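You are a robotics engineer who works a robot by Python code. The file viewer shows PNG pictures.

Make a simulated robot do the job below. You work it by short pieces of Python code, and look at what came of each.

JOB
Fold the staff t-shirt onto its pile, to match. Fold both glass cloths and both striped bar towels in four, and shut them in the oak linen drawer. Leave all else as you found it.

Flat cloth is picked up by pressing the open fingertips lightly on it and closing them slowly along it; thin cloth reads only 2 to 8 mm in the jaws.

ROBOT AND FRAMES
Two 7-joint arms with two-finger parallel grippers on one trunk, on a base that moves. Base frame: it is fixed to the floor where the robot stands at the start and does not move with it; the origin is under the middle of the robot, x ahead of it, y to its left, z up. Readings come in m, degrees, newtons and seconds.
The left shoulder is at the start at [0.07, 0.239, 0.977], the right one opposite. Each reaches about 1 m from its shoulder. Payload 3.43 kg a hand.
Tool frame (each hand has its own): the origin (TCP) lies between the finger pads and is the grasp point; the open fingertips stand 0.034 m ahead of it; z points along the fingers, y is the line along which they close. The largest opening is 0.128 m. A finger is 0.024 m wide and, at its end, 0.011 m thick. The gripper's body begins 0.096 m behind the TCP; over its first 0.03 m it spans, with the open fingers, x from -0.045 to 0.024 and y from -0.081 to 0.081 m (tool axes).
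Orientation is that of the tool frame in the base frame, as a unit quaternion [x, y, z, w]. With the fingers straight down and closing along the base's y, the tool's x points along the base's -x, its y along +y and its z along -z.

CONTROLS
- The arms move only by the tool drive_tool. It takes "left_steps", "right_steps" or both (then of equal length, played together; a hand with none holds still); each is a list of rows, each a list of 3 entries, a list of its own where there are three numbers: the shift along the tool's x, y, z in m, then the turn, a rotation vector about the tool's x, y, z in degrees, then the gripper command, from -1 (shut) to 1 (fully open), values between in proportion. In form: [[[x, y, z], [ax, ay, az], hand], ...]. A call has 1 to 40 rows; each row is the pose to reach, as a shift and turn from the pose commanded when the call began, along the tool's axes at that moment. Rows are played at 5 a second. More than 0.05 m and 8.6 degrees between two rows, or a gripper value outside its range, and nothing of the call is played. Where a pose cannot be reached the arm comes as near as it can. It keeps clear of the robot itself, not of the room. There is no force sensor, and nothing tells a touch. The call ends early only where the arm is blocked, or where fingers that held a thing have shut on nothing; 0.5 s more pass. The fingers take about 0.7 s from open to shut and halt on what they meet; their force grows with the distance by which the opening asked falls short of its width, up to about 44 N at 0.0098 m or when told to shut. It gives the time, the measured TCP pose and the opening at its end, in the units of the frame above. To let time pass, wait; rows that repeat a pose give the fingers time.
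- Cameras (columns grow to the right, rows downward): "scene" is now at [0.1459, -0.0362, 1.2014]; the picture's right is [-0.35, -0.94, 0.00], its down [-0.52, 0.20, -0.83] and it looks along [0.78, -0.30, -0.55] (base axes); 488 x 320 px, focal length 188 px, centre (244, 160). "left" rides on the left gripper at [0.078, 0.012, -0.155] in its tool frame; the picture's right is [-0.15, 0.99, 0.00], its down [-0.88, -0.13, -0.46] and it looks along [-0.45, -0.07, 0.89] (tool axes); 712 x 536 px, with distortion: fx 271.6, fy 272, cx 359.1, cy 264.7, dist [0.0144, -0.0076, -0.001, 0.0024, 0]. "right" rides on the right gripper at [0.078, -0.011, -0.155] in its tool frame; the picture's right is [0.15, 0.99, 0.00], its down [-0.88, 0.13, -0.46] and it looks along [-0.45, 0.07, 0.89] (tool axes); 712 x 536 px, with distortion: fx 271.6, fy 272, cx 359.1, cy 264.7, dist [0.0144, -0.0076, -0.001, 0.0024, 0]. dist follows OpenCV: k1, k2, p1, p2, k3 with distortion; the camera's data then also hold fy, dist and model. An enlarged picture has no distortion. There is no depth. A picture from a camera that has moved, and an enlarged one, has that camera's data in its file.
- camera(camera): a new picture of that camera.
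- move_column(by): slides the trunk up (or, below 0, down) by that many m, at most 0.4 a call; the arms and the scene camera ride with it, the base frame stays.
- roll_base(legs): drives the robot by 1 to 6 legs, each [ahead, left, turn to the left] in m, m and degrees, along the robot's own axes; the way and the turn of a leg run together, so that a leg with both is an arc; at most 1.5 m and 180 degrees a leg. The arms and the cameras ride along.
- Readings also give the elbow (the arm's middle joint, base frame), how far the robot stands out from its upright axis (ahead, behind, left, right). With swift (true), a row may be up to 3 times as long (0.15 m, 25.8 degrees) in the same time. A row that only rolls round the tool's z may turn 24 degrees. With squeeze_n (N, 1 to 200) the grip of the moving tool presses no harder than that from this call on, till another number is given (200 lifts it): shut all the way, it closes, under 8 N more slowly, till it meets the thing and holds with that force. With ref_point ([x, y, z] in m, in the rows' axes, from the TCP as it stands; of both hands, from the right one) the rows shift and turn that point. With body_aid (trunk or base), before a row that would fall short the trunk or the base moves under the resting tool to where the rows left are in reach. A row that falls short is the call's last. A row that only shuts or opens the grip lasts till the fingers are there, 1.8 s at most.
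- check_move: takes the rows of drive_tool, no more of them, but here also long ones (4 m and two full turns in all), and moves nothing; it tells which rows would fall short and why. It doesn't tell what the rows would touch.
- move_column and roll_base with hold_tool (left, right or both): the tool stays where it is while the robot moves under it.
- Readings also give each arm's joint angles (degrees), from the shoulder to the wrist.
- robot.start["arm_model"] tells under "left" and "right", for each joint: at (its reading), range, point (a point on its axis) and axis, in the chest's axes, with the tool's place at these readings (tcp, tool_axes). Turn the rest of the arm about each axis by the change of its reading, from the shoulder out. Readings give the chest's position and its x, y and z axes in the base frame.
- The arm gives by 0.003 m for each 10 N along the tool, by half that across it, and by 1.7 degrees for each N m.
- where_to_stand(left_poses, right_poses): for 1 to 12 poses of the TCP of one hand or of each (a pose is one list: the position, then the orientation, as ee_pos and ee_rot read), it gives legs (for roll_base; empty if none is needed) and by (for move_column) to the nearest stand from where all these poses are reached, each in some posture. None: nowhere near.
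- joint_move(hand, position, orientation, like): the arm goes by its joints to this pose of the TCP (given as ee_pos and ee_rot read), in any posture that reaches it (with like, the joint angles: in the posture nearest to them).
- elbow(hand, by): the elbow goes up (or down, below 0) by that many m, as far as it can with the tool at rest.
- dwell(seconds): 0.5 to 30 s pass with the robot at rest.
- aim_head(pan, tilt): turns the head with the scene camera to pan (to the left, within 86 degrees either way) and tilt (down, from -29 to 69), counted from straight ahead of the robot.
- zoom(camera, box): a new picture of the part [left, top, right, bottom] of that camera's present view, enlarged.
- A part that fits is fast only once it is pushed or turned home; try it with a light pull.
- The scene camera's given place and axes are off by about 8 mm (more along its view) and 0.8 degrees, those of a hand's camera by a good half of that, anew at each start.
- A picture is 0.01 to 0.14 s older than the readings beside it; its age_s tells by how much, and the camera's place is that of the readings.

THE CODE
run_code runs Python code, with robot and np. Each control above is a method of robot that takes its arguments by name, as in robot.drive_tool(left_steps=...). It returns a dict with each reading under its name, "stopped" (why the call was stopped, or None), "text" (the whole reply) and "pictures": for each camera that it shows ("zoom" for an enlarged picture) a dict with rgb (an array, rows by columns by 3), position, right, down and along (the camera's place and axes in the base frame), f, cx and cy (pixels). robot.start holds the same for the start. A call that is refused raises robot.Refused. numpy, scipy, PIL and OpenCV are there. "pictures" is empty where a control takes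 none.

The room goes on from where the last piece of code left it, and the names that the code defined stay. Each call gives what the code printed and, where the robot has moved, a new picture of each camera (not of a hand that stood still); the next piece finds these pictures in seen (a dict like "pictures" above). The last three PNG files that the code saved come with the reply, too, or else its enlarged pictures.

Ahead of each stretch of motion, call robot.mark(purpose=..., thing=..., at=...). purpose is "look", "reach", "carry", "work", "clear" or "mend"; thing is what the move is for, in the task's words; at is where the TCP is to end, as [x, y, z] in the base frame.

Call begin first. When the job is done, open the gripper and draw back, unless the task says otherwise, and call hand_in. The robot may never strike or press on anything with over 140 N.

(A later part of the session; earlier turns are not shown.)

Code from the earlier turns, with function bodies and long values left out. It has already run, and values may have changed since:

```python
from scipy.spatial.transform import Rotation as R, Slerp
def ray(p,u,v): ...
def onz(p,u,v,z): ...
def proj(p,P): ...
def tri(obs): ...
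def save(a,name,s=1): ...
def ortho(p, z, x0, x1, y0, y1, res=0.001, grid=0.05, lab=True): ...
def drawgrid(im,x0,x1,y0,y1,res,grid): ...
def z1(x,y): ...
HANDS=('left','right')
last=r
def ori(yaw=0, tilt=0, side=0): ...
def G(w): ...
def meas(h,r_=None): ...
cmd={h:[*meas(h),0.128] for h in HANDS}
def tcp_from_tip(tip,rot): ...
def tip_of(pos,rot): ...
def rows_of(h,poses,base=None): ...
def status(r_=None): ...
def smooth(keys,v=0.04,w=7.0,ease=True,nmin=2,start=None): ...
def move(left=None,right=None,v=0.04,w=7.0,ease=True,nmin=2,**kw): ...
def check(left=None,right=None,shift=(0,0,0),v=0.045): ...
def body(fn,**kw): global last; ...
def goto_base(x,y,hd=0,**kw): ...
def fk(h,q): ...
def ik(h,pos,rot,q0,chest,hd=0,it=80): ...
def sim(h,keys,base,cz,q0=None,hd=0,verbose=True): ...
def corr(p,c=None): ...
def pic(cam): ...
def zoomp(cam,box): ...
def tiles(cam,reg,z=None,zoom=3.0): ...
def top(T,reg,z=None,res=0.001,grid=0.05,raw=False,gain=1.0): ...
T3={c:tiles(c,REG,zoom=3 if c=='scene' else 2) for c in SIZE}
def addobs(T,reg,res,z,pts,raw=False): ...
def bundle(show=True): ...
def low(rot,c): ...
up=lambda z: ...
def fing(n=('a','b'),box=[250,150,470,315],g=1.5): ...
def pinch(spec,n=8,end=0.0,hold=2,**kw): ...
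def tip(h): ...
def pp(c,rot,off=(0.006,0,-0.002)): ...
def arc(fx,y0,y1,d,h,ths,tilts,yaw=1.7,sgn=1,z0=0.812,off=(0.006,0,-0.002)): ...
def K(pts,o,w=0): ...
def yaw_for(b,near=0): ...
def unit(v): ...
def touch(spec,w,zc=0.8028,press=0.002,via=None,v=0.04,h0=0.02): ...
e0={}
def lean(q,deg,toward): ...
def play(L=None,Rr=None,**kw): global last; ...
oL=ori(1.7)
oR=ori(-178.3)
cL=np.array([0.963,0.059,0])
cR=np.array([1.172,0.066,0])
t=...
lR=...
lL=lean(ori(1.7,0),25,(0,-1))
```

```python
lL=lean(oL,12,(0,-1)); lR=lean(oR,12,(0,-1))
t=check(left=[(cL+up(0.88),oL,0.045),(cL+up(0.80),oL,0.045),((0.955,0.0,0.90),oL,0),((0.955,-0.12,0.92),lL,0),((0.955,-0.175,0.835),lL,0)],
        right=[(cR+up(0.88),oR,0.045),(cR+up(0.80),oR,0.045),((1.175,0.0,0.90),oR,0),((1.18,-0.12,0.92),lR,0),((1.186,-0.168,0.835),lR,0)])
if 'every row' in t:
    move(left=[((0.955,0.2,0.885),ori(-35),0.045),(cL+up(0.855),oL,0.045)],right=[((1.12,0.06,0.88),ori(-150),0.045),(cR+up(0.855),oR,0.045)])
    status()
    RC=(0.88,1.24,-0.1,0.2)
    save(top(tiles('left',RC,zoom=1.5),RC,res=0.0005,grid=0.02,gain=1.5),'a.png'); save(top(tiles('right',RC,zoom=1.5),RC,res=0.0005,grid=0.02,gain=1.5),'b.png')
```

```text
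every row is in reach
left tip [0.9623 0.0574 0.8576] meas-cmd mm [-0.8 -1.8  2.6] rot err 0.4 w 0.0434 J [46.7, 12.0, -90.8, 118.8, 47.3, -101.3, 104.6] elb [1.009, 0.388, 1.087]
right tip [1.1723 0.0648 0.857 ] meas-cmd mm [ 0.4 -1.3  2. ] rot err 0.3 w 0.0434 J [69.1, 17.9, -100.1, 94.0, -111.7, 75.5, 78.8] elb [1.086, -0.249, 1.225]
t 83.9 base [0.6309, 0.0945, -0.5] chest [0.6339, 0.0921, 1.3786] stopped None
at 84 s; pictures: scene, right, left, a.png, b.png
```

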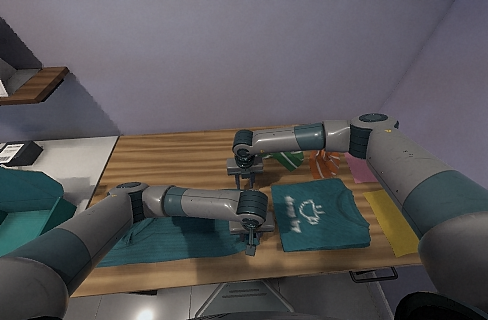

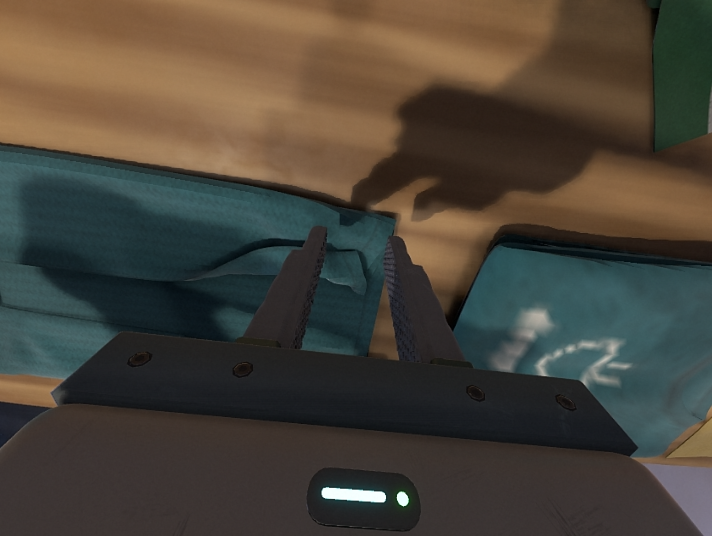

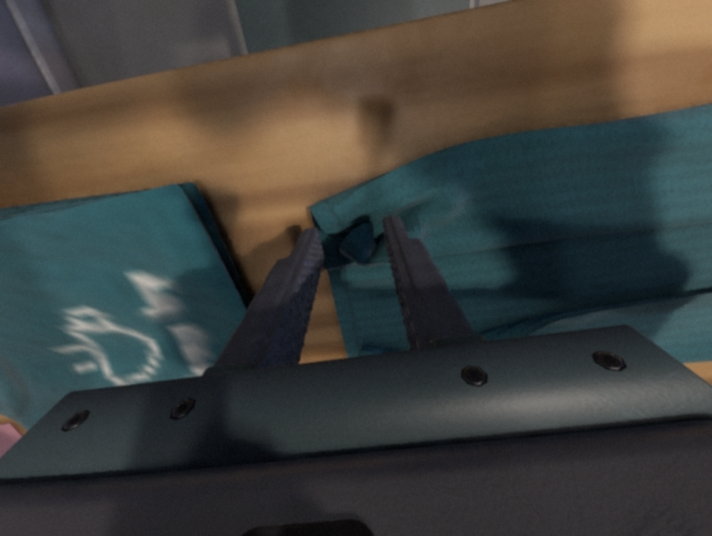

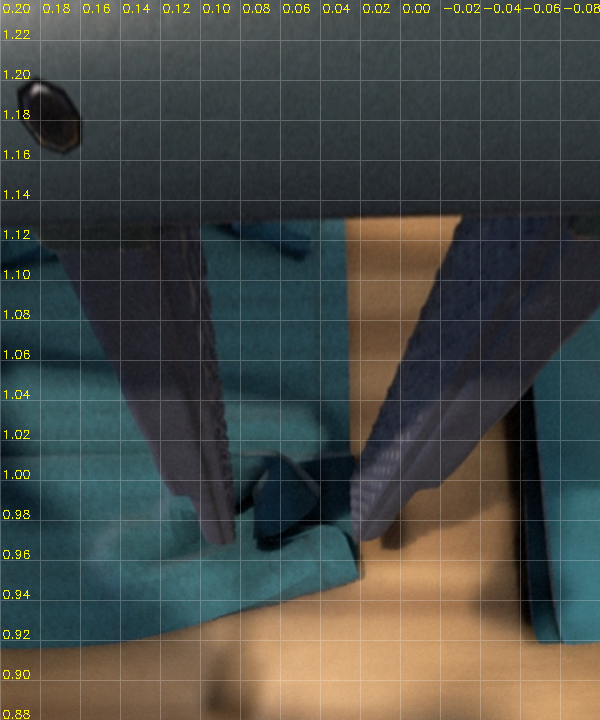

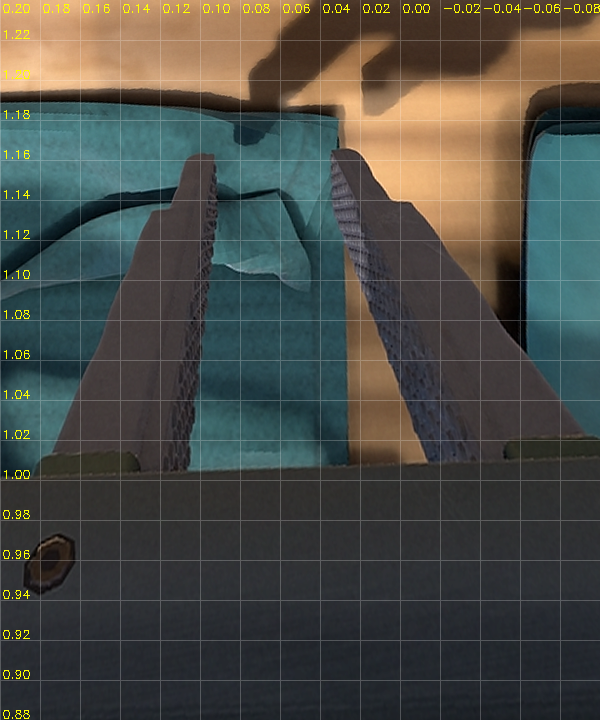

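```python
cL=np.array([0.960,0.062,0]); cR=np.array([1.170,0.072,0])
def down(spec,w,zc=0.8028,press=0.0025,v=0.012):
    keys={}
    for h,(xy,q) in spec.items():
        z=zc[h] if isinstance(zc,dict) else zc; ww=w[h] if isinstance(w,dict) else w
        e=meas(h)[0]-cmd[h][0]; e[:2]=0; e0[h]=e
        keys[h]=[(low(q,[xy[0],xy[1],z+0.02])-e,q,ww),(low(q,[xy[0],xy[1],z-press])-e,q,ww)]
    ok=move(v=v,**keys)
    for h in spec: print(h,'give mm %.1f'%(1000*(meas(h)[0]-cmd[h][0]-e0[h])[2]),'tip',tip_of(*meas(h)),'w',last[h+'_gripper_width'])
    return ok
down({'left':(cL,oL),'right':(cR,oR)},0.05,zc=0.8042)
robot.mark(purpose='carry',thing='the staff t-shirt: draw the hem half onto the pile',at=[0.955,-0.32,0.87])
pinch({'left':(0,0.012,0),'right':(0,0.012,0)},n=8)
print(last['left_gripper_width'],last['right_gripper_width'])
move(left=[((0.952,0.07,0.84),oL,0)],right=[((1.172,0.08,0.84),oR,0)],v=0.015)
status(); fing(box=[200,130,520,370])
```

```text
left give mm 3.1 tip [0.9592 0.0609 0.8048] w 0.0494
right give mm 3.1 tip [1.1704 0.0715 0.8048] w 0.0503
0.0087 0.0071
left tip [0.9519 0.0689 0.8427] meas-cmd mm [-0.2 -1.2  2.7] rot err 0.3 w 0.0036 J [45.0, 13.7, -91.8, 119.6, 45.2, -100.3, 104.3] elb [0.998, 0.401, 1.078]
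right tip [1.172  0.0795 0.842 ] meas-cmd mm [ 0.1 -0.7  2. ] rot err 0.4 w 0.0036 J [67.4, 16.0, -99.8, 91.4, -112.9, 75.0, 78.3] elb [1.084, -0.235, 1.212]
t 89.7 base [0.6309, 0.0944, -0.6] chest [0.6339, 0.0925, 1.3783] stopped None
at 90 s; pictures: scene, right, left, a.png, b.png
```

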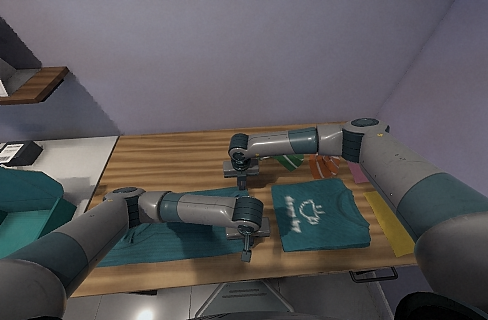

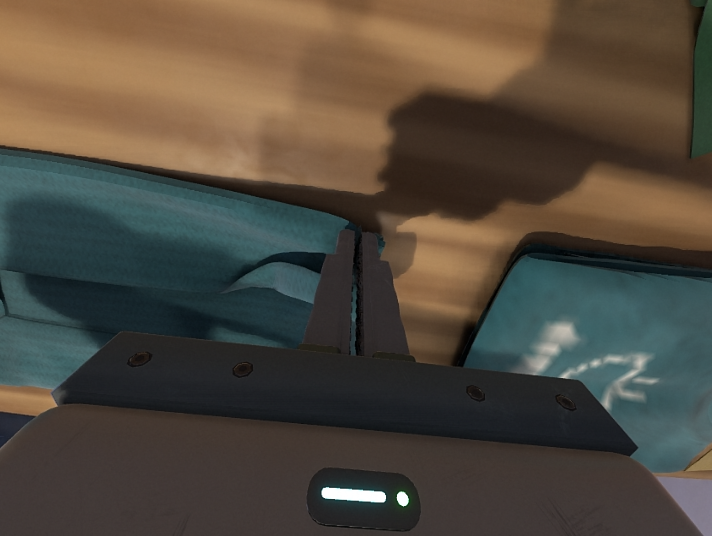

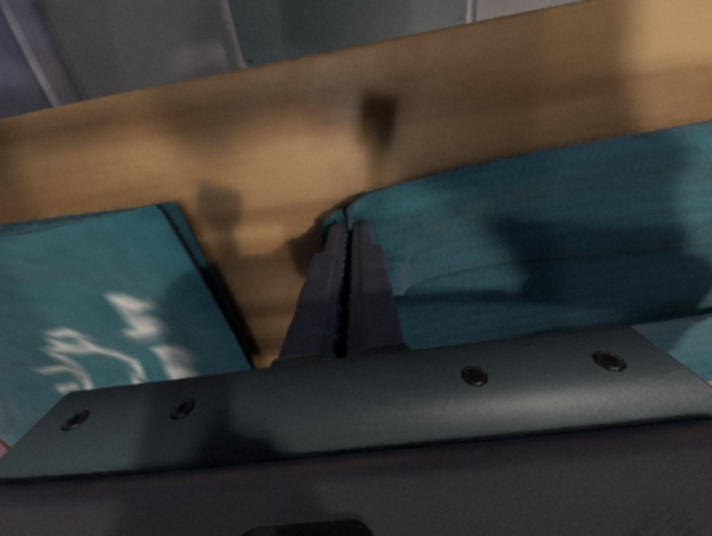

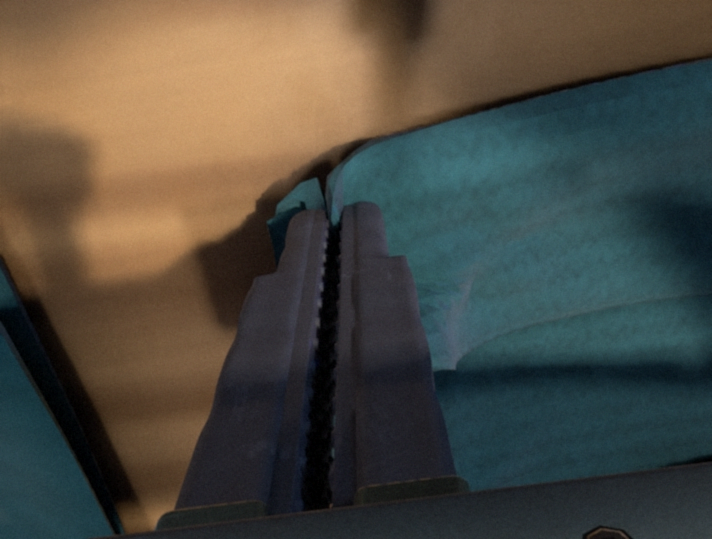

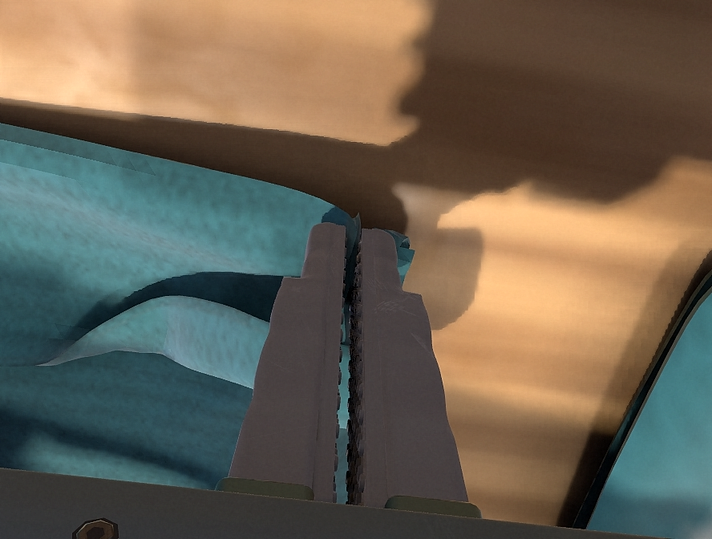

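```python
ok=move(left=[((0.946,0.03,0.90),oL,0),((0.947,-0.10,0.93),lL,0)],right=[((1.173,0.04,0.90),oR,0),((1.175,-0.092,0.93),lR,0)],v=0.028)
status()
if ok and min(last['left_gripper_width'],last['right_gripper_width'])>0.001:
    goto_base(0.634,-0.055,-0.6)
    status()
    RS=(0.8,1.4,-0.5,0.5)
    save(top(tiles('scene',RS,zoom=2.5),RS,res=0.0008,grid=0.05,gain=1.4),'a.png')
```

```text
left tip [ 0.9459 -0.1006  0.9317] meas-cmd mm [-1.1 -0.7  1.7] rot err 0.1 w 0.0036 J [55.9, -3.6, -92.2, 113.1, 53.3, -91.9, 115.0] elb [1.051, 0.2709, 1.14]
right tip [ 1.1744 -0.0938  0.9313] meas-cmd mm [-0.7 -2.1  1.3] rot err 0.4 w 0.0036 J [77.5, 31.9, -101.8, 106.4, -108.7, 87.0, 76.1] elb [1.067, -0.347, 1.29]
t 93.1 base [0.6309, 0.0945, -0.6] chest [0.634, 0.091, 1.3786] stopped None
left tip [ 0.9507 -0.2511  0.9321] meas-cmd mm [-1.1 -0.7  1.7] rot err 0.1 w 0.0036 J [56.0, -3.7, -92.2, 113.1, 53.4, -91.9, 115.0] elb [1.055, 0.12, 1.14]
right tip [ 1.1792 -0.2436  0.9315] meas-cmd mm [-0.7 -2.1  1.4] rot err 0.4 w 0.0036 J [77.5, 31.7, -101.8, 106.1, -108.5, 87.2, 76.0] elb [1.073, -0.497, 1.29]
t 95.3 base [0.6313, -0.0617, 0.1] chest [0.6384, -0.0591, 1.3786] stopped None
at 96 s; pictures: scene, right, left, a.png
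```

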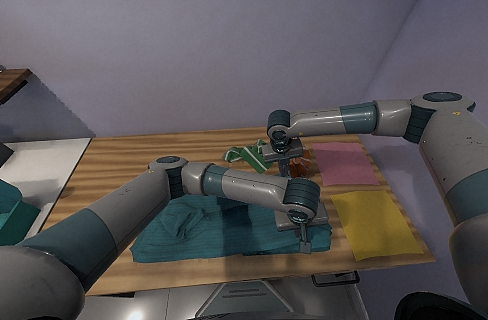

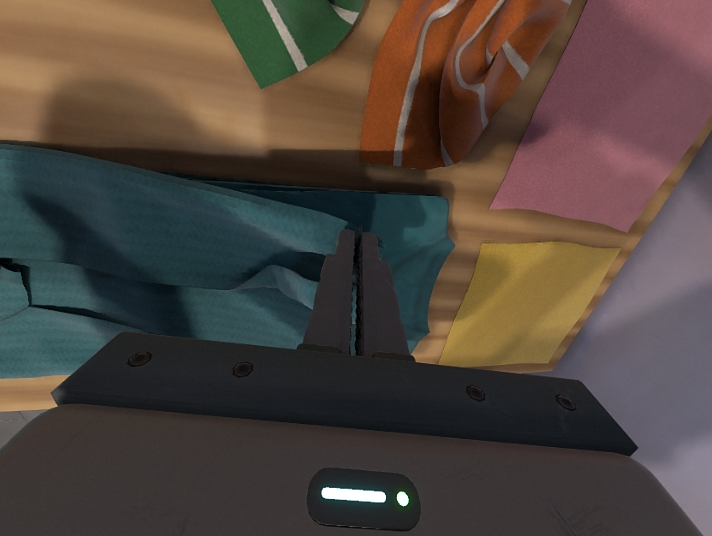

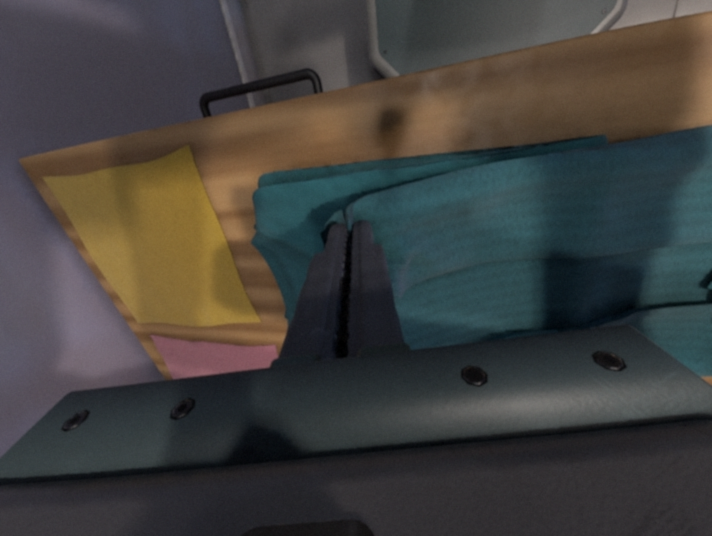

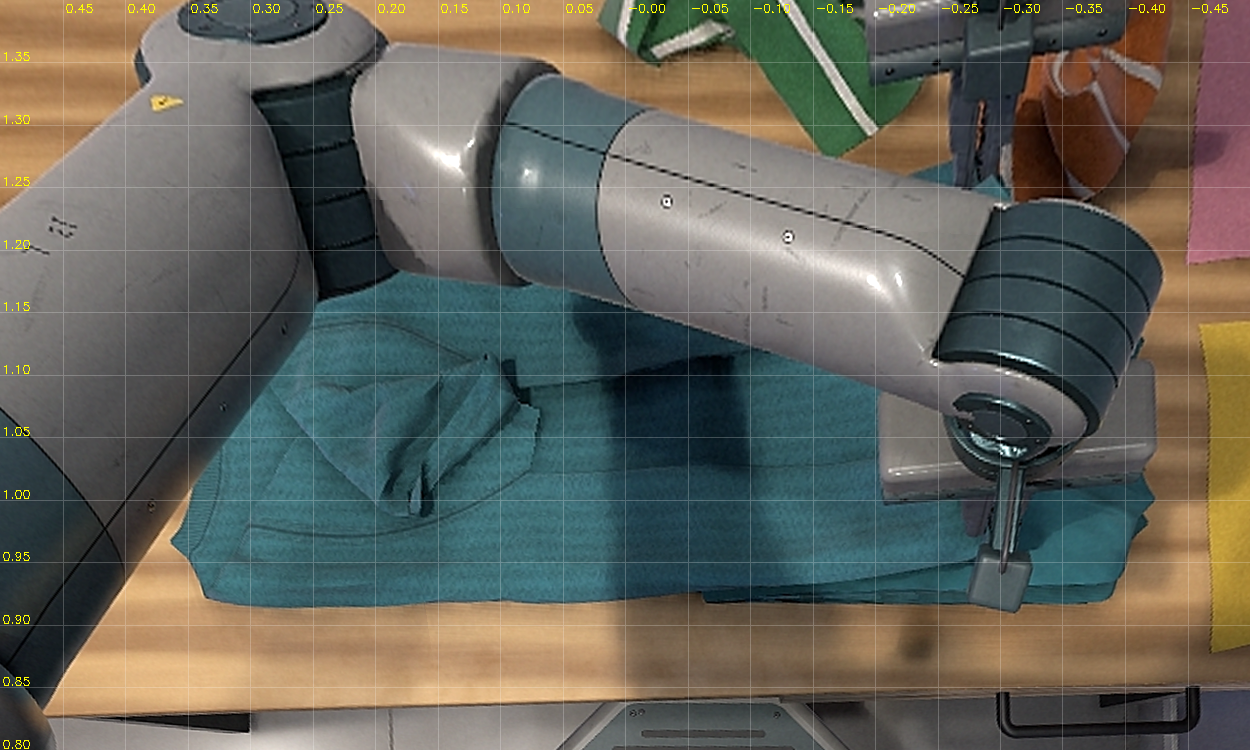

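```python
lL=lean(oL,18,(0,-1)); lR=lean(oR,18,(0,-1))
KL=[((0.951,-0.300,0.915),lL,0),((0.952,-0.315,0.875),lL,0),((0.953,-0.314,0.843),lL,0)]
KR=[((1.180,-0.293,0.915),lR,0),((1.181,-0.308,0.875),lR,0),((1.182,-0.307,0.843),lR,0)]
t=check(left=KL+[((0.953,-0.35,0.845),lL,0.04)],right=KR+[((1.182,-0.345,0.845),lR,0.04)])
if 'every row' in t:
    move(left=KL,right=KR,v=0.02)
    robot.mark(purpose='clear',thing='the staff t-shirt: let go of the hem',at=[0.95,-0.2,0.97])
    P={}
    for h in HANDS:
        p,q,w=cmd[h]; P[h]=[(p+np.array([0,-0.03,0.002])*f,q,ww) for f,ww in ((0.1,0.012),(0.4,0.024),(0.75,0.036),(1,0.04))]
    play(P['left'],P['right'])
    move(left=[((0.953,-0.345,0.885),lL,0.04),((0.95,-0.2,0.94),ori(-25),0.04)],right=[((1.182,-0.338,0.885),lR,0.04),((1.17,-0.2,0.94),ori(-150),0.04)])
    status()
    save(top(tiles('scene',RS,zoom=2.5),RS,z=0.825,res=0.0008,grid=0.05,gain=1.4),'a.png')
```

```text
every row is in reach
left tip [ 0.9493 -0.2011  0.9422] meas-cmd mm [-0.6 -1.3  2.2] rot err 0.3 w 0.04 J [63.8, -5.4, -96.6, 113.3, 64.5, -96.9, 93.9] elb [1.082, 0.108, 1.189]
right tip [ 1.1689 -0.2021  0.9416] meas-cmd mm [-1.3 -2.3  1.6] rot err 0.5 w 0.0403 J [78.1, 34.5, -100.6, 110.0, -106.0, 77.0, 48.0] elb [1.064, -0.515, 1.297]
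t 102.0 base [0.6313, -0.0617, 0.1] chest [0.6384, -0.0601, 1.379] stopped None
at 102 s; pictures: scene, right, left, a.png
```

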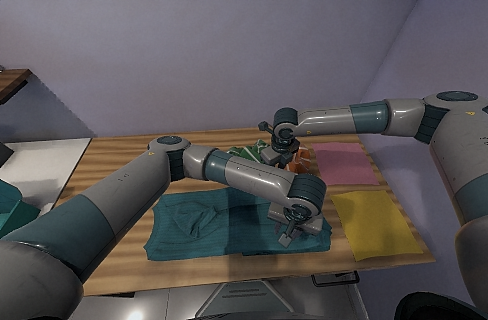

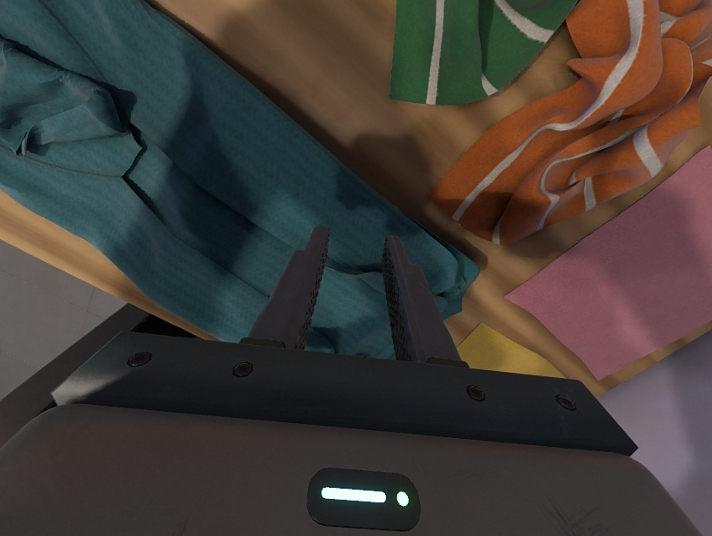

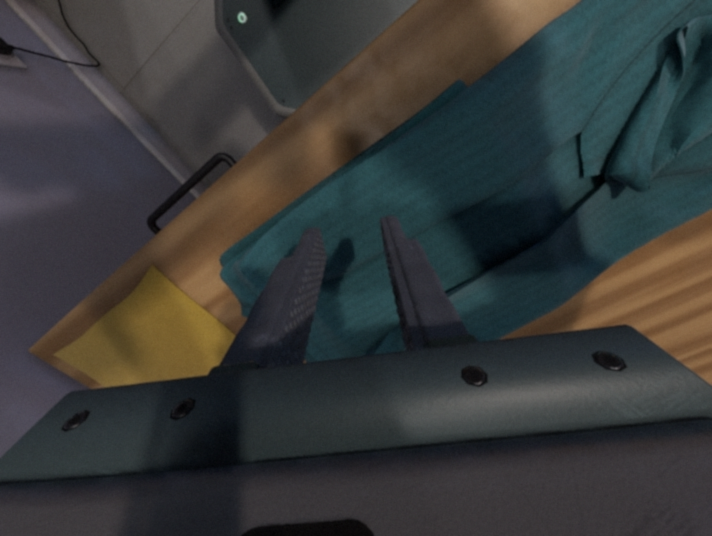

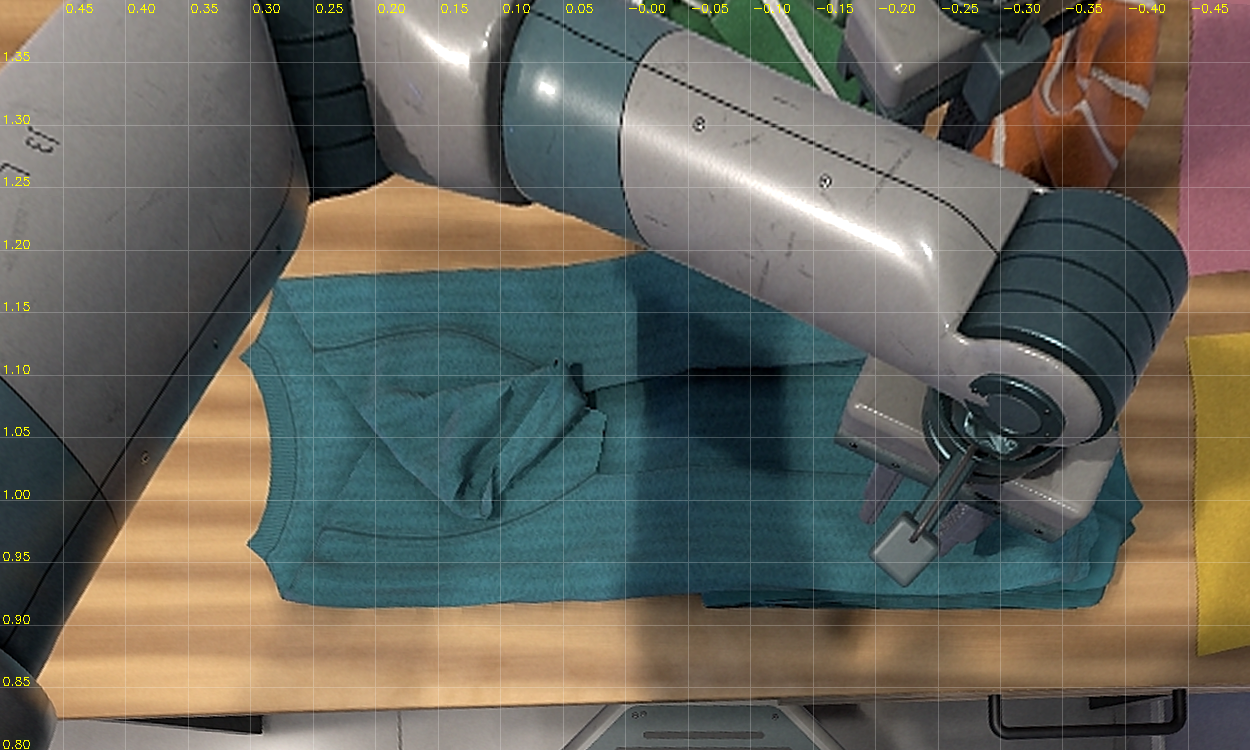

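```python
RC=(0.88,1.24,0.1,0.38)
save(top(tiles('scene',RC,zoom=4),RC,z=0.806,res=0.0004,grid=0.02,gain=1.6),'a.png')
RC2=(0.88,1.26,-0.45,0.0)
save(np.hstack([top(tiles('left',RC2,zoom=1.5),RC2,z=0.835,res=0.0007,grid=0.05,gain=1.8),top(tiles('right',RC2,zoom=1.5),RC2,z=0.835,res=0.0007,grid=0.05,gain=1.8)]),'b.png')
def rotx(q,deg): return R.from_euler('x',deg,degrees=True)*q
# start: fingers lean 50 deg toward -y, splayed 14 deg
gL=R.from_euler('z',14,degrees=True)*lean(ori(-90),50,(0,-1)); gR=R.from_euler('z',-14,degrees=True)*lean(ori(-90),50,(0,-1))
print(gL.apply([0,0,1]),gR.apply([0,0,1]),rotx(gL,70).apply([0,0,1]))
qL=last['left_joint angles']; qR=last['right_joint angles']
for S,cz in (((0.56,0.33),1.30),((0.58,0.36),1.378),((0.6,0.33),1.33)):
    print('START',S,cz)
    a_=sim('left',[((0.95,0.16,0.9),ori(-60)),((0.96,0.265,0.81),gL),((0.975,0.2,0.89),rotx(gL,35)),((0.975,0.10,0.91),rotx(gL,65))],S,cz,qL)
    b_=sim('right',[((1.15,0.16,0.9),ori(-120)),((1.15,0.268,0.81),gR),((1.135,0.2,0.89),rotx(gR,35)),((1.135,0.10,0.91),rotx(gR,65))],S,cz,qR)
    E=(S[0]-0.03,-0.15); print('END',E)
    sim('left',[((0.985,-0.36,0.875),rotx(gL,70))],E,cz,a_[-1][0]); sim('right',[((1.145,-0.36,0.875),rotx(gR,70))],E,cz,b_[-1][0])
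```

```text
[ 0.1853 -0.7433 -0.6428] [-0.1853 -0.7433 -0.6428] [ 0.1853  0.3498 -0.9183]
START (0.56, 0.33) 1.3
left [0.95 0.16 0.9 ] err 0.000 [ 72.  -6. -94. 103.  72. -92.  50.] elb [1.03 0.49 1.17]
left [0.96  0.265 0.81 ] err 0.000 [ 47.  37. -97. 122.  23. -35.  27.] elb [0.89 0.8  1.05]
left [0.975 0.2   0.89 ] err 0.000 [ 69.   7. -97. 120.  52. -84.  35.] elb [1.03 0.59 1.14]
left [0.975 0.1   0.91 ] err 0.041 [  70.  -21.  -94.   81.   65. -109.   22.] elb [1.   0.38 1.17]
right [1.15 0.16 0.9 ] err 0.000 [  83.   35. -101.  102.  -99.   77.    8.] elb [ 1.   -0.13  1.25]
right [1.15  0.268 0.81 ] err 0.000 [  69.  -19. -122.   32.  -97.  107.  -20.] elb [1.   0.25 1.15]
right [1.135 0.2   0.89 ] err 0.000 [  85.   19. -106.   88.  -89.   89.  -11.] elb [ 1.04 -0.02  1.25]
right [1.135 0.1   0.91 ] err 0.000 [ 79.  46. -94.  94. -79.  74. -38.] elb [ 0.95 -0.2   1.24]
END (0.53, -0.15)
left [ 0.985 -0.36   0.875] err 0.037 [  66.  -21.  -95.   72.   60. -110.   13.] elb [ 0.96 -0.1   1.14]
right [ 1.145 -0.36   0.875] err 0.000 [ 75.  41. -92.  82. -76.  71. -47.] elb [ 0.93 -0.65  1.21]
START (0.58, 0.36) 1.378
left [0.95 0.16 0.9 ] err 0.000 [ 64. -10. -99.  95.  64. -89.  48.] elb [1.02 0.49 1.19]
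left [0.96  0.265 0.81 ] err 0.000 [  43.   30. -103.  112.   10.  -30.   35.] elb [0.91 0.79 1.09]
left [0.975 0.2   0.89 ] err 0.000 [  64.    2. -104.  112.   44.  -79.   36.] elb [1.03 0.58 1.18]
left [0.975 0.1   0.91 ] err 0.091 [  53.  -21.  -91.   72.   45. -112.   14.] elb [0.96 0.41 1.14]
right [1.15 0.16 0.9 ] err 0.000 [  76.   38. -103.  101. -106.   71.    7.] elb [ 1.   -0.12  1.29]
right [1.15  0.268 0.81 ] err 0.000 [  60.  -18. -120.   25. -105.  102.  -23.] elb [0.99 0.28 1.17]
right [1.135 0.2   0.89 ] err 0.000 [  76.   22. -106.   88.  -97.   86.  -11.] elb [ 1.05 -0.02  1.28]
right [1.135 0.1   0.91 ] err 0.000 [ 71.  48. -95.  92. -84.  69. -43.] elb [ 0.94 -0.18  1.28]
END (0.5499999999999999, -0.15)
left [ 0.985 -0.36   0.875] err 0.040 [  53.  -21.  -93.   68.   45. -109.    9.] elb [ 0.93 -0.1   1.15]
right [ 1.145 -0.36   0.875] err 0.000 [ 67.  40. -93.  80. -80.  66. -49.] elb [ 0.94 -0.64  1.24]
START (0.6, 0.33) 1.33
left [0.95 0.16 0.9 ] err 0.000 [ 68.  -7. -97. 106.  68. -92.  54.] elb [1.06 0.48 1.17]
left [0.96  0.265 0.81 ] err 0.000 [  45.   36. -103.  123.   10.  -35.   36.] elb [0.92 0.79 1.07]
left [0.975 0.2   0.89 ] err 0.000 [  67.    5. -102.  122.   47.  -84.   40.] elb [1.06 0.57 1.16]
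left [0.975 0.1   0.91 ] err 0.048 [  62.  -21.  -95.   84.   59. -112.   25.] elb [1.02 0.38 1.15]
right [1.15 0.16 0.9 ] err 0.000 [  80.   37. -102.  108. -103.   75.   14.] elb [ 1.03 -0.14  1.26]
right [1.15  0.268 0.81 ] err 0.000 [  68.  -16. -123.   42.  -96.  106.  -11.] elb [1.04 0.23 1.16]
right [1.135 0.2   0.89 ] err 0.000 [  82.   21. -107.   94.  -92.   87.   -5.] elb [ 1.08 -0.03  1.26]
right [1.135 0.1   0.91 ] err 0.000 [ 77.  49. -97. 101. -83.  70. -34.] elb [ 0.97 -0.22  1.26]
END (0.57, -0.15)
left [ 0.985 -0.36   0.875] err 0.039 [  60.  -21.  -95.   75.   54. -112.   16.] elb [ 0.98 -0.1   1.13]
right [ 1.145 -0.36   0.875] err 0.000 [ 72.  44. -95.  89. -79.  67. -44.] elb [ 0.96 -0.67  1.23]
at 102 s; pictures: a.png, b.png
```

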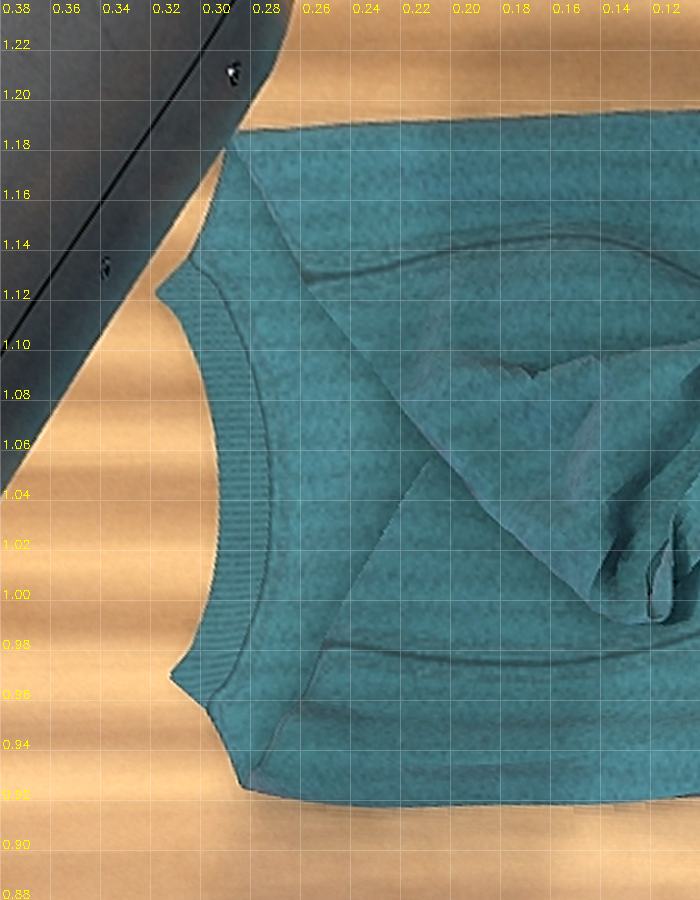

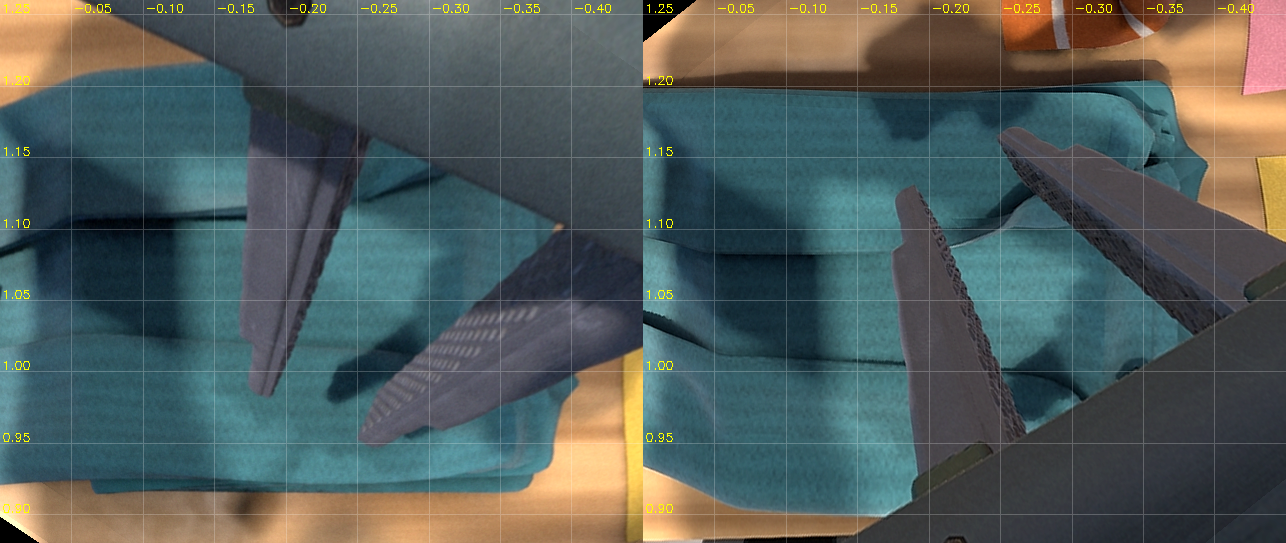

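```python
def check_at(stand,left=None,right=None,dz=0,quiet=False):
    bx,by,bh=last['robot x, y, heading']; Rb=R.from_euler('z',bh-stand[2],degrees=True)
    f=lambda k:(Rb.apply(np.array(k[0],float)-[stand[0],stand[1],dz])+[bx,by,0],Rb*k[1],0.04)
    keys={h:[f(x) for x in k] for h,k in (('left',left),('right',right)) if k}
    args={h+'_steps':rows_of(h,[(tcp_from_tip(p,q),q,g) for p,q,g in k]) for h,k in keys.items()}
    try: t=robot.check_move(**args)['text']
    except robot.Refused as e: t='REFUSED '+str(e)
    if not quiet: print(stand,t[:260])
    return t
gL=R.from_euler('z',12,degrees=True)*lean(ori(-90),52,(0,-1)); gR=R.from_euler('z',-10,degrees=True)*lean(ori(-90),25,(0,-1))
SL=[((0.95,0.2,0.9),rotx(gL,20)),((0.955,0.262,0.81),gL),((0.97,0.22,0.875),rotx(gL,30)),((0.97,0.12,0.91),rotx(gL,45))]
SR=[((1.15,0.2,0.9),rotx(gR,10)),((1.155,0.266,0.81),gR),((1.14,0.22,0.875),rotx(gR,35)),((1.14,0.12,0.91),rotx(gR,60))]
EL=[((0.98,-0.25,0.91),rotx(gL,45)),((0.985,-0.365,0.875),rotx(gL,70)),((0.965,-0.39,0.875),rotx(gL,70))]
ER=[((1.15,-0.25,0.91),rotx(gR,60)),((1.155,-0.365,0.875),rotx(gR,75)),((1.175,-0.39,0.875),rotx(gR,75))]
for S in ((0.56,0.22,0),(0.53,0.24,0),(0.56,0.26,0)): check_at(S,SL,SR)
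for E in ((0.54,-0.17,0),(0.50,-0.17,0),(0.52,-0.12,-12),(0.5,-0.10,-18)):
    check_at(E,EL,ER)
    a_=sim('left',EL[1:],E[:2],1.378,qL,hd=E[2]); b_=sim('right',ER[1:],E[:2],1.378,qR,hd=E[2])
Sx=pic('scene'); Lx=pic('left')
RW=(0.6,1.7,-0.9,-0.4)
save(np.hstack([top([Sx],RW,z=0.801,res=0.0012,grid=0.05,gain=1.6),top([Lx],RW,z=0.801,res=0.0012,grid=0.05,gain=1.6),top(T3['right'],RW,z=0.0,res=0.0012,grid=0.05,gain=1.6),top([Lx],RW,z=0.0,res=0.0012,grid=0.05,gain=1.6)]),'a.png')
```

```text
(0.56, 0.22, 0) every row is in reach
(0.53, 0.24, 0) every row is in reach
(0.56, 0.26, 0) every row is in reach
(0.54, -0.17, 0) left hand would fall short: row 2, 3 (row 2: the arm would meet the robot's body; short by 0.006 m and 1.0 degrees; no clear posture reaches the last pose from here; it does with the base -0.071 m ahead and -0.071 to the left; it does with the tool turned by [
left [ 0.985 -0.365  0.875] err 0.003 [  62.  -21. -102.   71.   59. -101.   13.] elb [ 0.95 -0.12  1.19]
left [ 0.965 -0.39   0.875] err 0.040 [  53.  -21.  -93.   69.   46. -108.    8.] elb [ 0.92 -0.12  1.15]
right [ 1.155 -0.365  0.875] err 0.000 [ 54.  43. -80.  68. -53.  60. -83.] elb [ 0.89 -0.68  1.19]
right [ 1.175 -0.39   0.875] err 0.000 [ 55.  41. -79.  60. -51.  65. -88.] elb [ 0.9  -0.67  1.19]
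(0.5, -0.17, 0) left hand would fall short: row 2, 3 (row 2: the arm would meet the robot's body; short by 0.006 m and 1.0 degrees; no clear posture reaches the last pose from here; it does with the base 0.0 m ahead and -0.1 to the left; it does with the tool turned by [-9.0,
left [ 0.985 -0.365  0.875] err 0.005 [ 62. -21. -99.  65.  56. -99.   6.] elb [ 0.91 -0.12  1.19]
left [ 0.965 -0.39   0.875] err 0.047 [  55.  -21.  -92.   62.   46. -105.    3.] elb [ 0.89 -0.12  1.16]
right [ 1.155 -0.365  0.875] err 0.000 [ 56.  37. -78.  56. -52.  65. -87.] elb [ 0.87 -0.65  1.18]
right [ 1.175 -0.39   0.875] err 0.000 [ 57.  35. -77.  47. -51.  71. -92.] elb [ 0.89 -0.63  1.19]
(0.52, -0.12, -12) left hand would fall short: row 3 (row 3: the arm would meet the other arm; short by 0.013 m and 0.0 degrees; the last pose is in reach with the trunk moved by -0.4 m; with body_aid the robot looks for a place from which the rows are in reach)
right hand would
left [ 0.985 -0.365  0.875] err 0.000 [  69.  -17. -106.   68.   69.  -94.   18.] elb [ 0.97 -0.13  1.23]
left [ 0.965 -0.39   0.875] err 0.000 [  67.  -20. -105.   64.   68.  -95.   18.] elb [ 0.95 -0.15  1.22]
right [ 1.155 -0.365  0.875] err 0.000 [ 60.  22. -78.  39. -56.  76. -94.] elb [ 0.86 -0.57  1.18]
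right [ 1.175 -0.39   0.875] err 0.000 [  63.   13.  -78.   15.  -54.   86. -105.] elb [ 0.9  -0.51  1.19]
(0.5, -0.1, -18) left hand would fall short: row 2, 3 (row 2: the arm would meet the other arm; short by 0.022 m and 4.0 degrees; the last pose is in reach with the trunk moved by -0.4 m; with body_aid the robot looks for a place from which the rows are in reach)
right hand wo
left [ 0.985 -0.365  0.875] err 0.000 [  70.  -12. -105.   67.   70.  -93.   18.] elb [ 0.97 -0.13  1.23]
left [ 0.965 -0.39   0.875] err 0.000 [  69.  -16. -104.   62.   70.  -94.   18.] elb [ 0.95 -0.15  1.23]
right [ 1.155 -0.365  0.875] err 0.017 [  65.    2.  -81.    4.  -54.   88. -109.] elb [ 0.87 -0.45  1.2 ]
right [ 1.175 -0.39   0.875] err 0.037 [  65.    3.  -84.    4.  -50.   88. -110.] elb [ 0.87 -0.46  1.2 ]
at 102 s; pictures: scene, a.png
```

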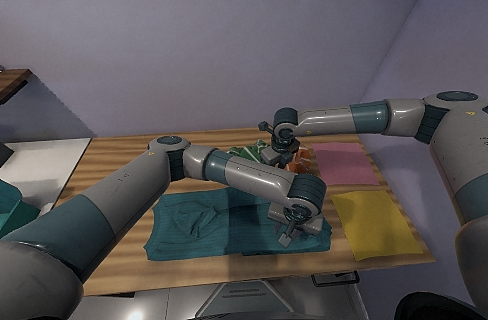

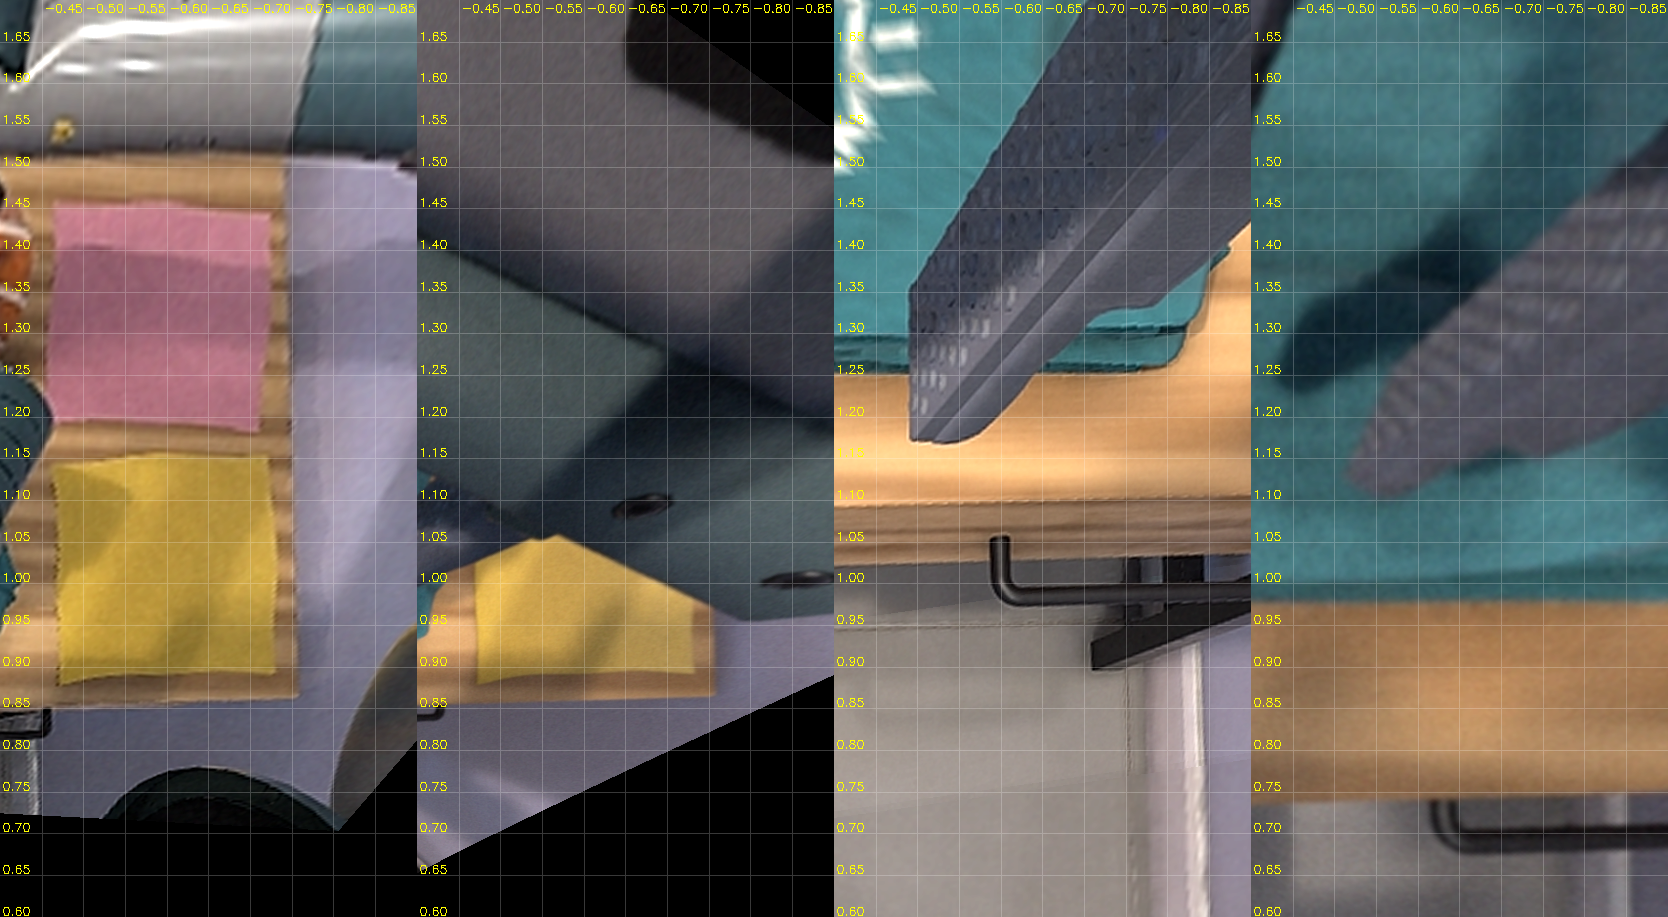

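```python
gL=R.from_euler('z',12,degrees=True)*lean(ori(-90),54,(0,-1))
SL=[((0.95,0.2,0.9),rotx(gL,20)),((0.955,0.262,0.81),gL),((0.97,0.22,0.875),rotx(gL,30)),((0.97,0.15,0.91),rotx(gL,45))]
SR=[((1.15,0.2,0.9),rotx(gR,10)),((1.155,0.266,0.81),gR),((1.14,0.22,0.875),rotx(gR,35)),((1.14,0.15,0.91),rotx(gR,60))]
EL=[((0.98,-0.27,0.91),rotx(gL,45)),((0.985,-0.36,0.875),rotx(gL,72)),((0.965,-0.385,0.875),rotx(gL,70))]
ER=[((1.15,-0.27,0.91),rotx(gR,60)),((1.155,-0.36,0.875),rotx(gR,72)),((1.175,-0.385,0.875),rotx(gR,72))]
for S in ((0.55,0.27,-6),(0.54,0.25,-6),(0.55,0.3,-8)): check_at(S,SL,SR)
for E in ((0.53,-0.17,-6),(0.55,-0.17,-8),(0.53,-0.19,-5)):
    check_at(E,EL,ER)
    b_=sim('right',ER,E[:2],1.378,qR,hd=E[2])
```

```text
(0.55, 0.27, -6) every row is in reach
(0.54, 0.25, -6) right hand would fall short: row 2 (row 2: the arm would meet the robot's body; short by 0.006 m and 1.0 degrees; another posture of the arm reaches the last pose; with body_aid the robot looks for a place from which the rows are in reach)
(0.55, 0.3, -8) every row is in reach
(0.53, -0.17, -6) every row is in reach
right [ 1.15 -0.27  0.91] err 0.000 [ 66.  28. -88.  77. -75.  57. -52.] elb [ 0.92 -0.63  1.22]
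right [ 1.155 -0.36   0.875] err 0.000 [ 57.  33. -79.  61. -60.  64. -80.] elb [ 0.87 -0.66  1.18]
right [ 1.175 -0.385  0.875] err 0.000 [ 58.  31. -78.  53. -58.  69. -85.] elb [ 0.89 -0.64  1.18]
(0.55, -0.17, -8) every row is in reach
right [ 1.15 -0.27  0.91] err 0.000 [ 66.  28. -89.  80. -76.  57. -50.] elb [ 0.92 -0.64  1.22]
right [ 1.155 -0.36   0.875] err 0.000 [ 57.  33. -80.  65. -61.  63. -79.] elb [ 0.88 -0.67  1.18]
right [ 1.175 -0.385  0.875] err 0.000 [ 58.  31. -79.  57. -59.  67. -84.] elb [ 0.89 -0.65  1.18]
(0.53, -0.19, -5) every row is in reach
right [ 1.15 -0.27  0.91] err 0.000 [ 66.  28. -89.  78. -76.  56. -49.] elb [ 0.93 -0.64  1.22]
right [ 1.155 -0.36   0.875] err 0.000 [ 57.  33. -79.  64. -60.  62. -78.] elb [ 0.88 -0.67  1.18]
right [ 1.175 -0.385  0.875] err 0.000 [ 58.  31. -78.  56. -59.  66. -83.] elb [ 0.89 -0.66  1.18]
at 102 s; pictures: scene
```

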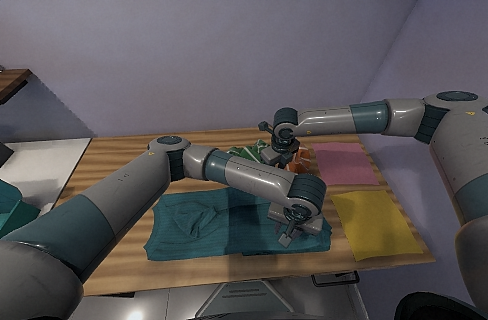

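```python
robot.mark(purpose='reach',thing='the staff t-shirt: both shoulder corners',at=[0.947,0.29,0.835])
goto_base(0.545,0.28,-6)
status()
cL=np.array([0.953,0.264,0]); cR=np.array([1.155,0.269,0])
KL=[(low(gL,cL+up(0.845)),gL,0.04)]; KR=[(low(gR,cR+up(0.845)),gR,0.04)]
t=check(left=KL+[(low(gL,cL+up(0.80)),gL,0.04)],right=KR+[(low(gR,cR+up(0.80)),gR,0.04)])
if 'every row' in t:
    move(left=KL,right=KR)
    status()
    save(top(tiles('scene',RC,zoom=4),RC,z=0.806,res=0.0004,grid=0.02,gain=1.6),'a.png')
    save(np.hstack([top(tiles('left',RC,zoom=1.5),RC,z=0.805,res=0.0005,grid=0.02,gain=1.8),top(tiles('right',RC,zoom=1.5),RC,z=0.805,res=0.0005,grid=0.02,gain=1.8)]),'b.png')
```

```text
left tip [0.8474 0.1049 0.9414] meas-cmd mm [-0.7 -1.2  2.2] rot err 0.3 w 0.04 J [63.7, -5.4, -96.7, 113.3, 64.4, -96.8, 93.9] elb [1.011, 0.399, 1.188]
right tip [1.0662 0.0814 0.9408] meas-cmd mm [-1.5 -2.2  1.6] rot err 0.5 w 0.0403 J [78.0, 34.5, -100.6, 109.8, -105.9, 76.8, 47.8] elb [0.929, -0.219, 1.296]
t 105.0 base [0.548, 0.2791, -6.0] chest [0.5534, 0.2775, 1.379] stopped None
every row is in reach
left tip [0.9537 0.2582 0.8567] meas-cmd mm [-0.5  0.1  3.4] rot err 0.5 w 0.04 J [53.9, 45.5, -113.4, 119.8, -10.4, -21.0, 59.4] elb [0.925, 0.767, 1.179]
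right tip [1.1523 0.258  0.8524] meas-cmd mm [-1.3 -1.8  3. ] rot err 0.5 w 0.0403 J [72.3, -12.6, -111.9, 51.1, -101.1, 88.8, -16.7] elb [0.991, 0.115, 1.242]
t 108.9 base [0.548, 0.279, -5.9] chest [0.5537, 0.2819, 1.3787] stopped None
at 109 s; pictures: scene, right, left, a.png, b.png
```

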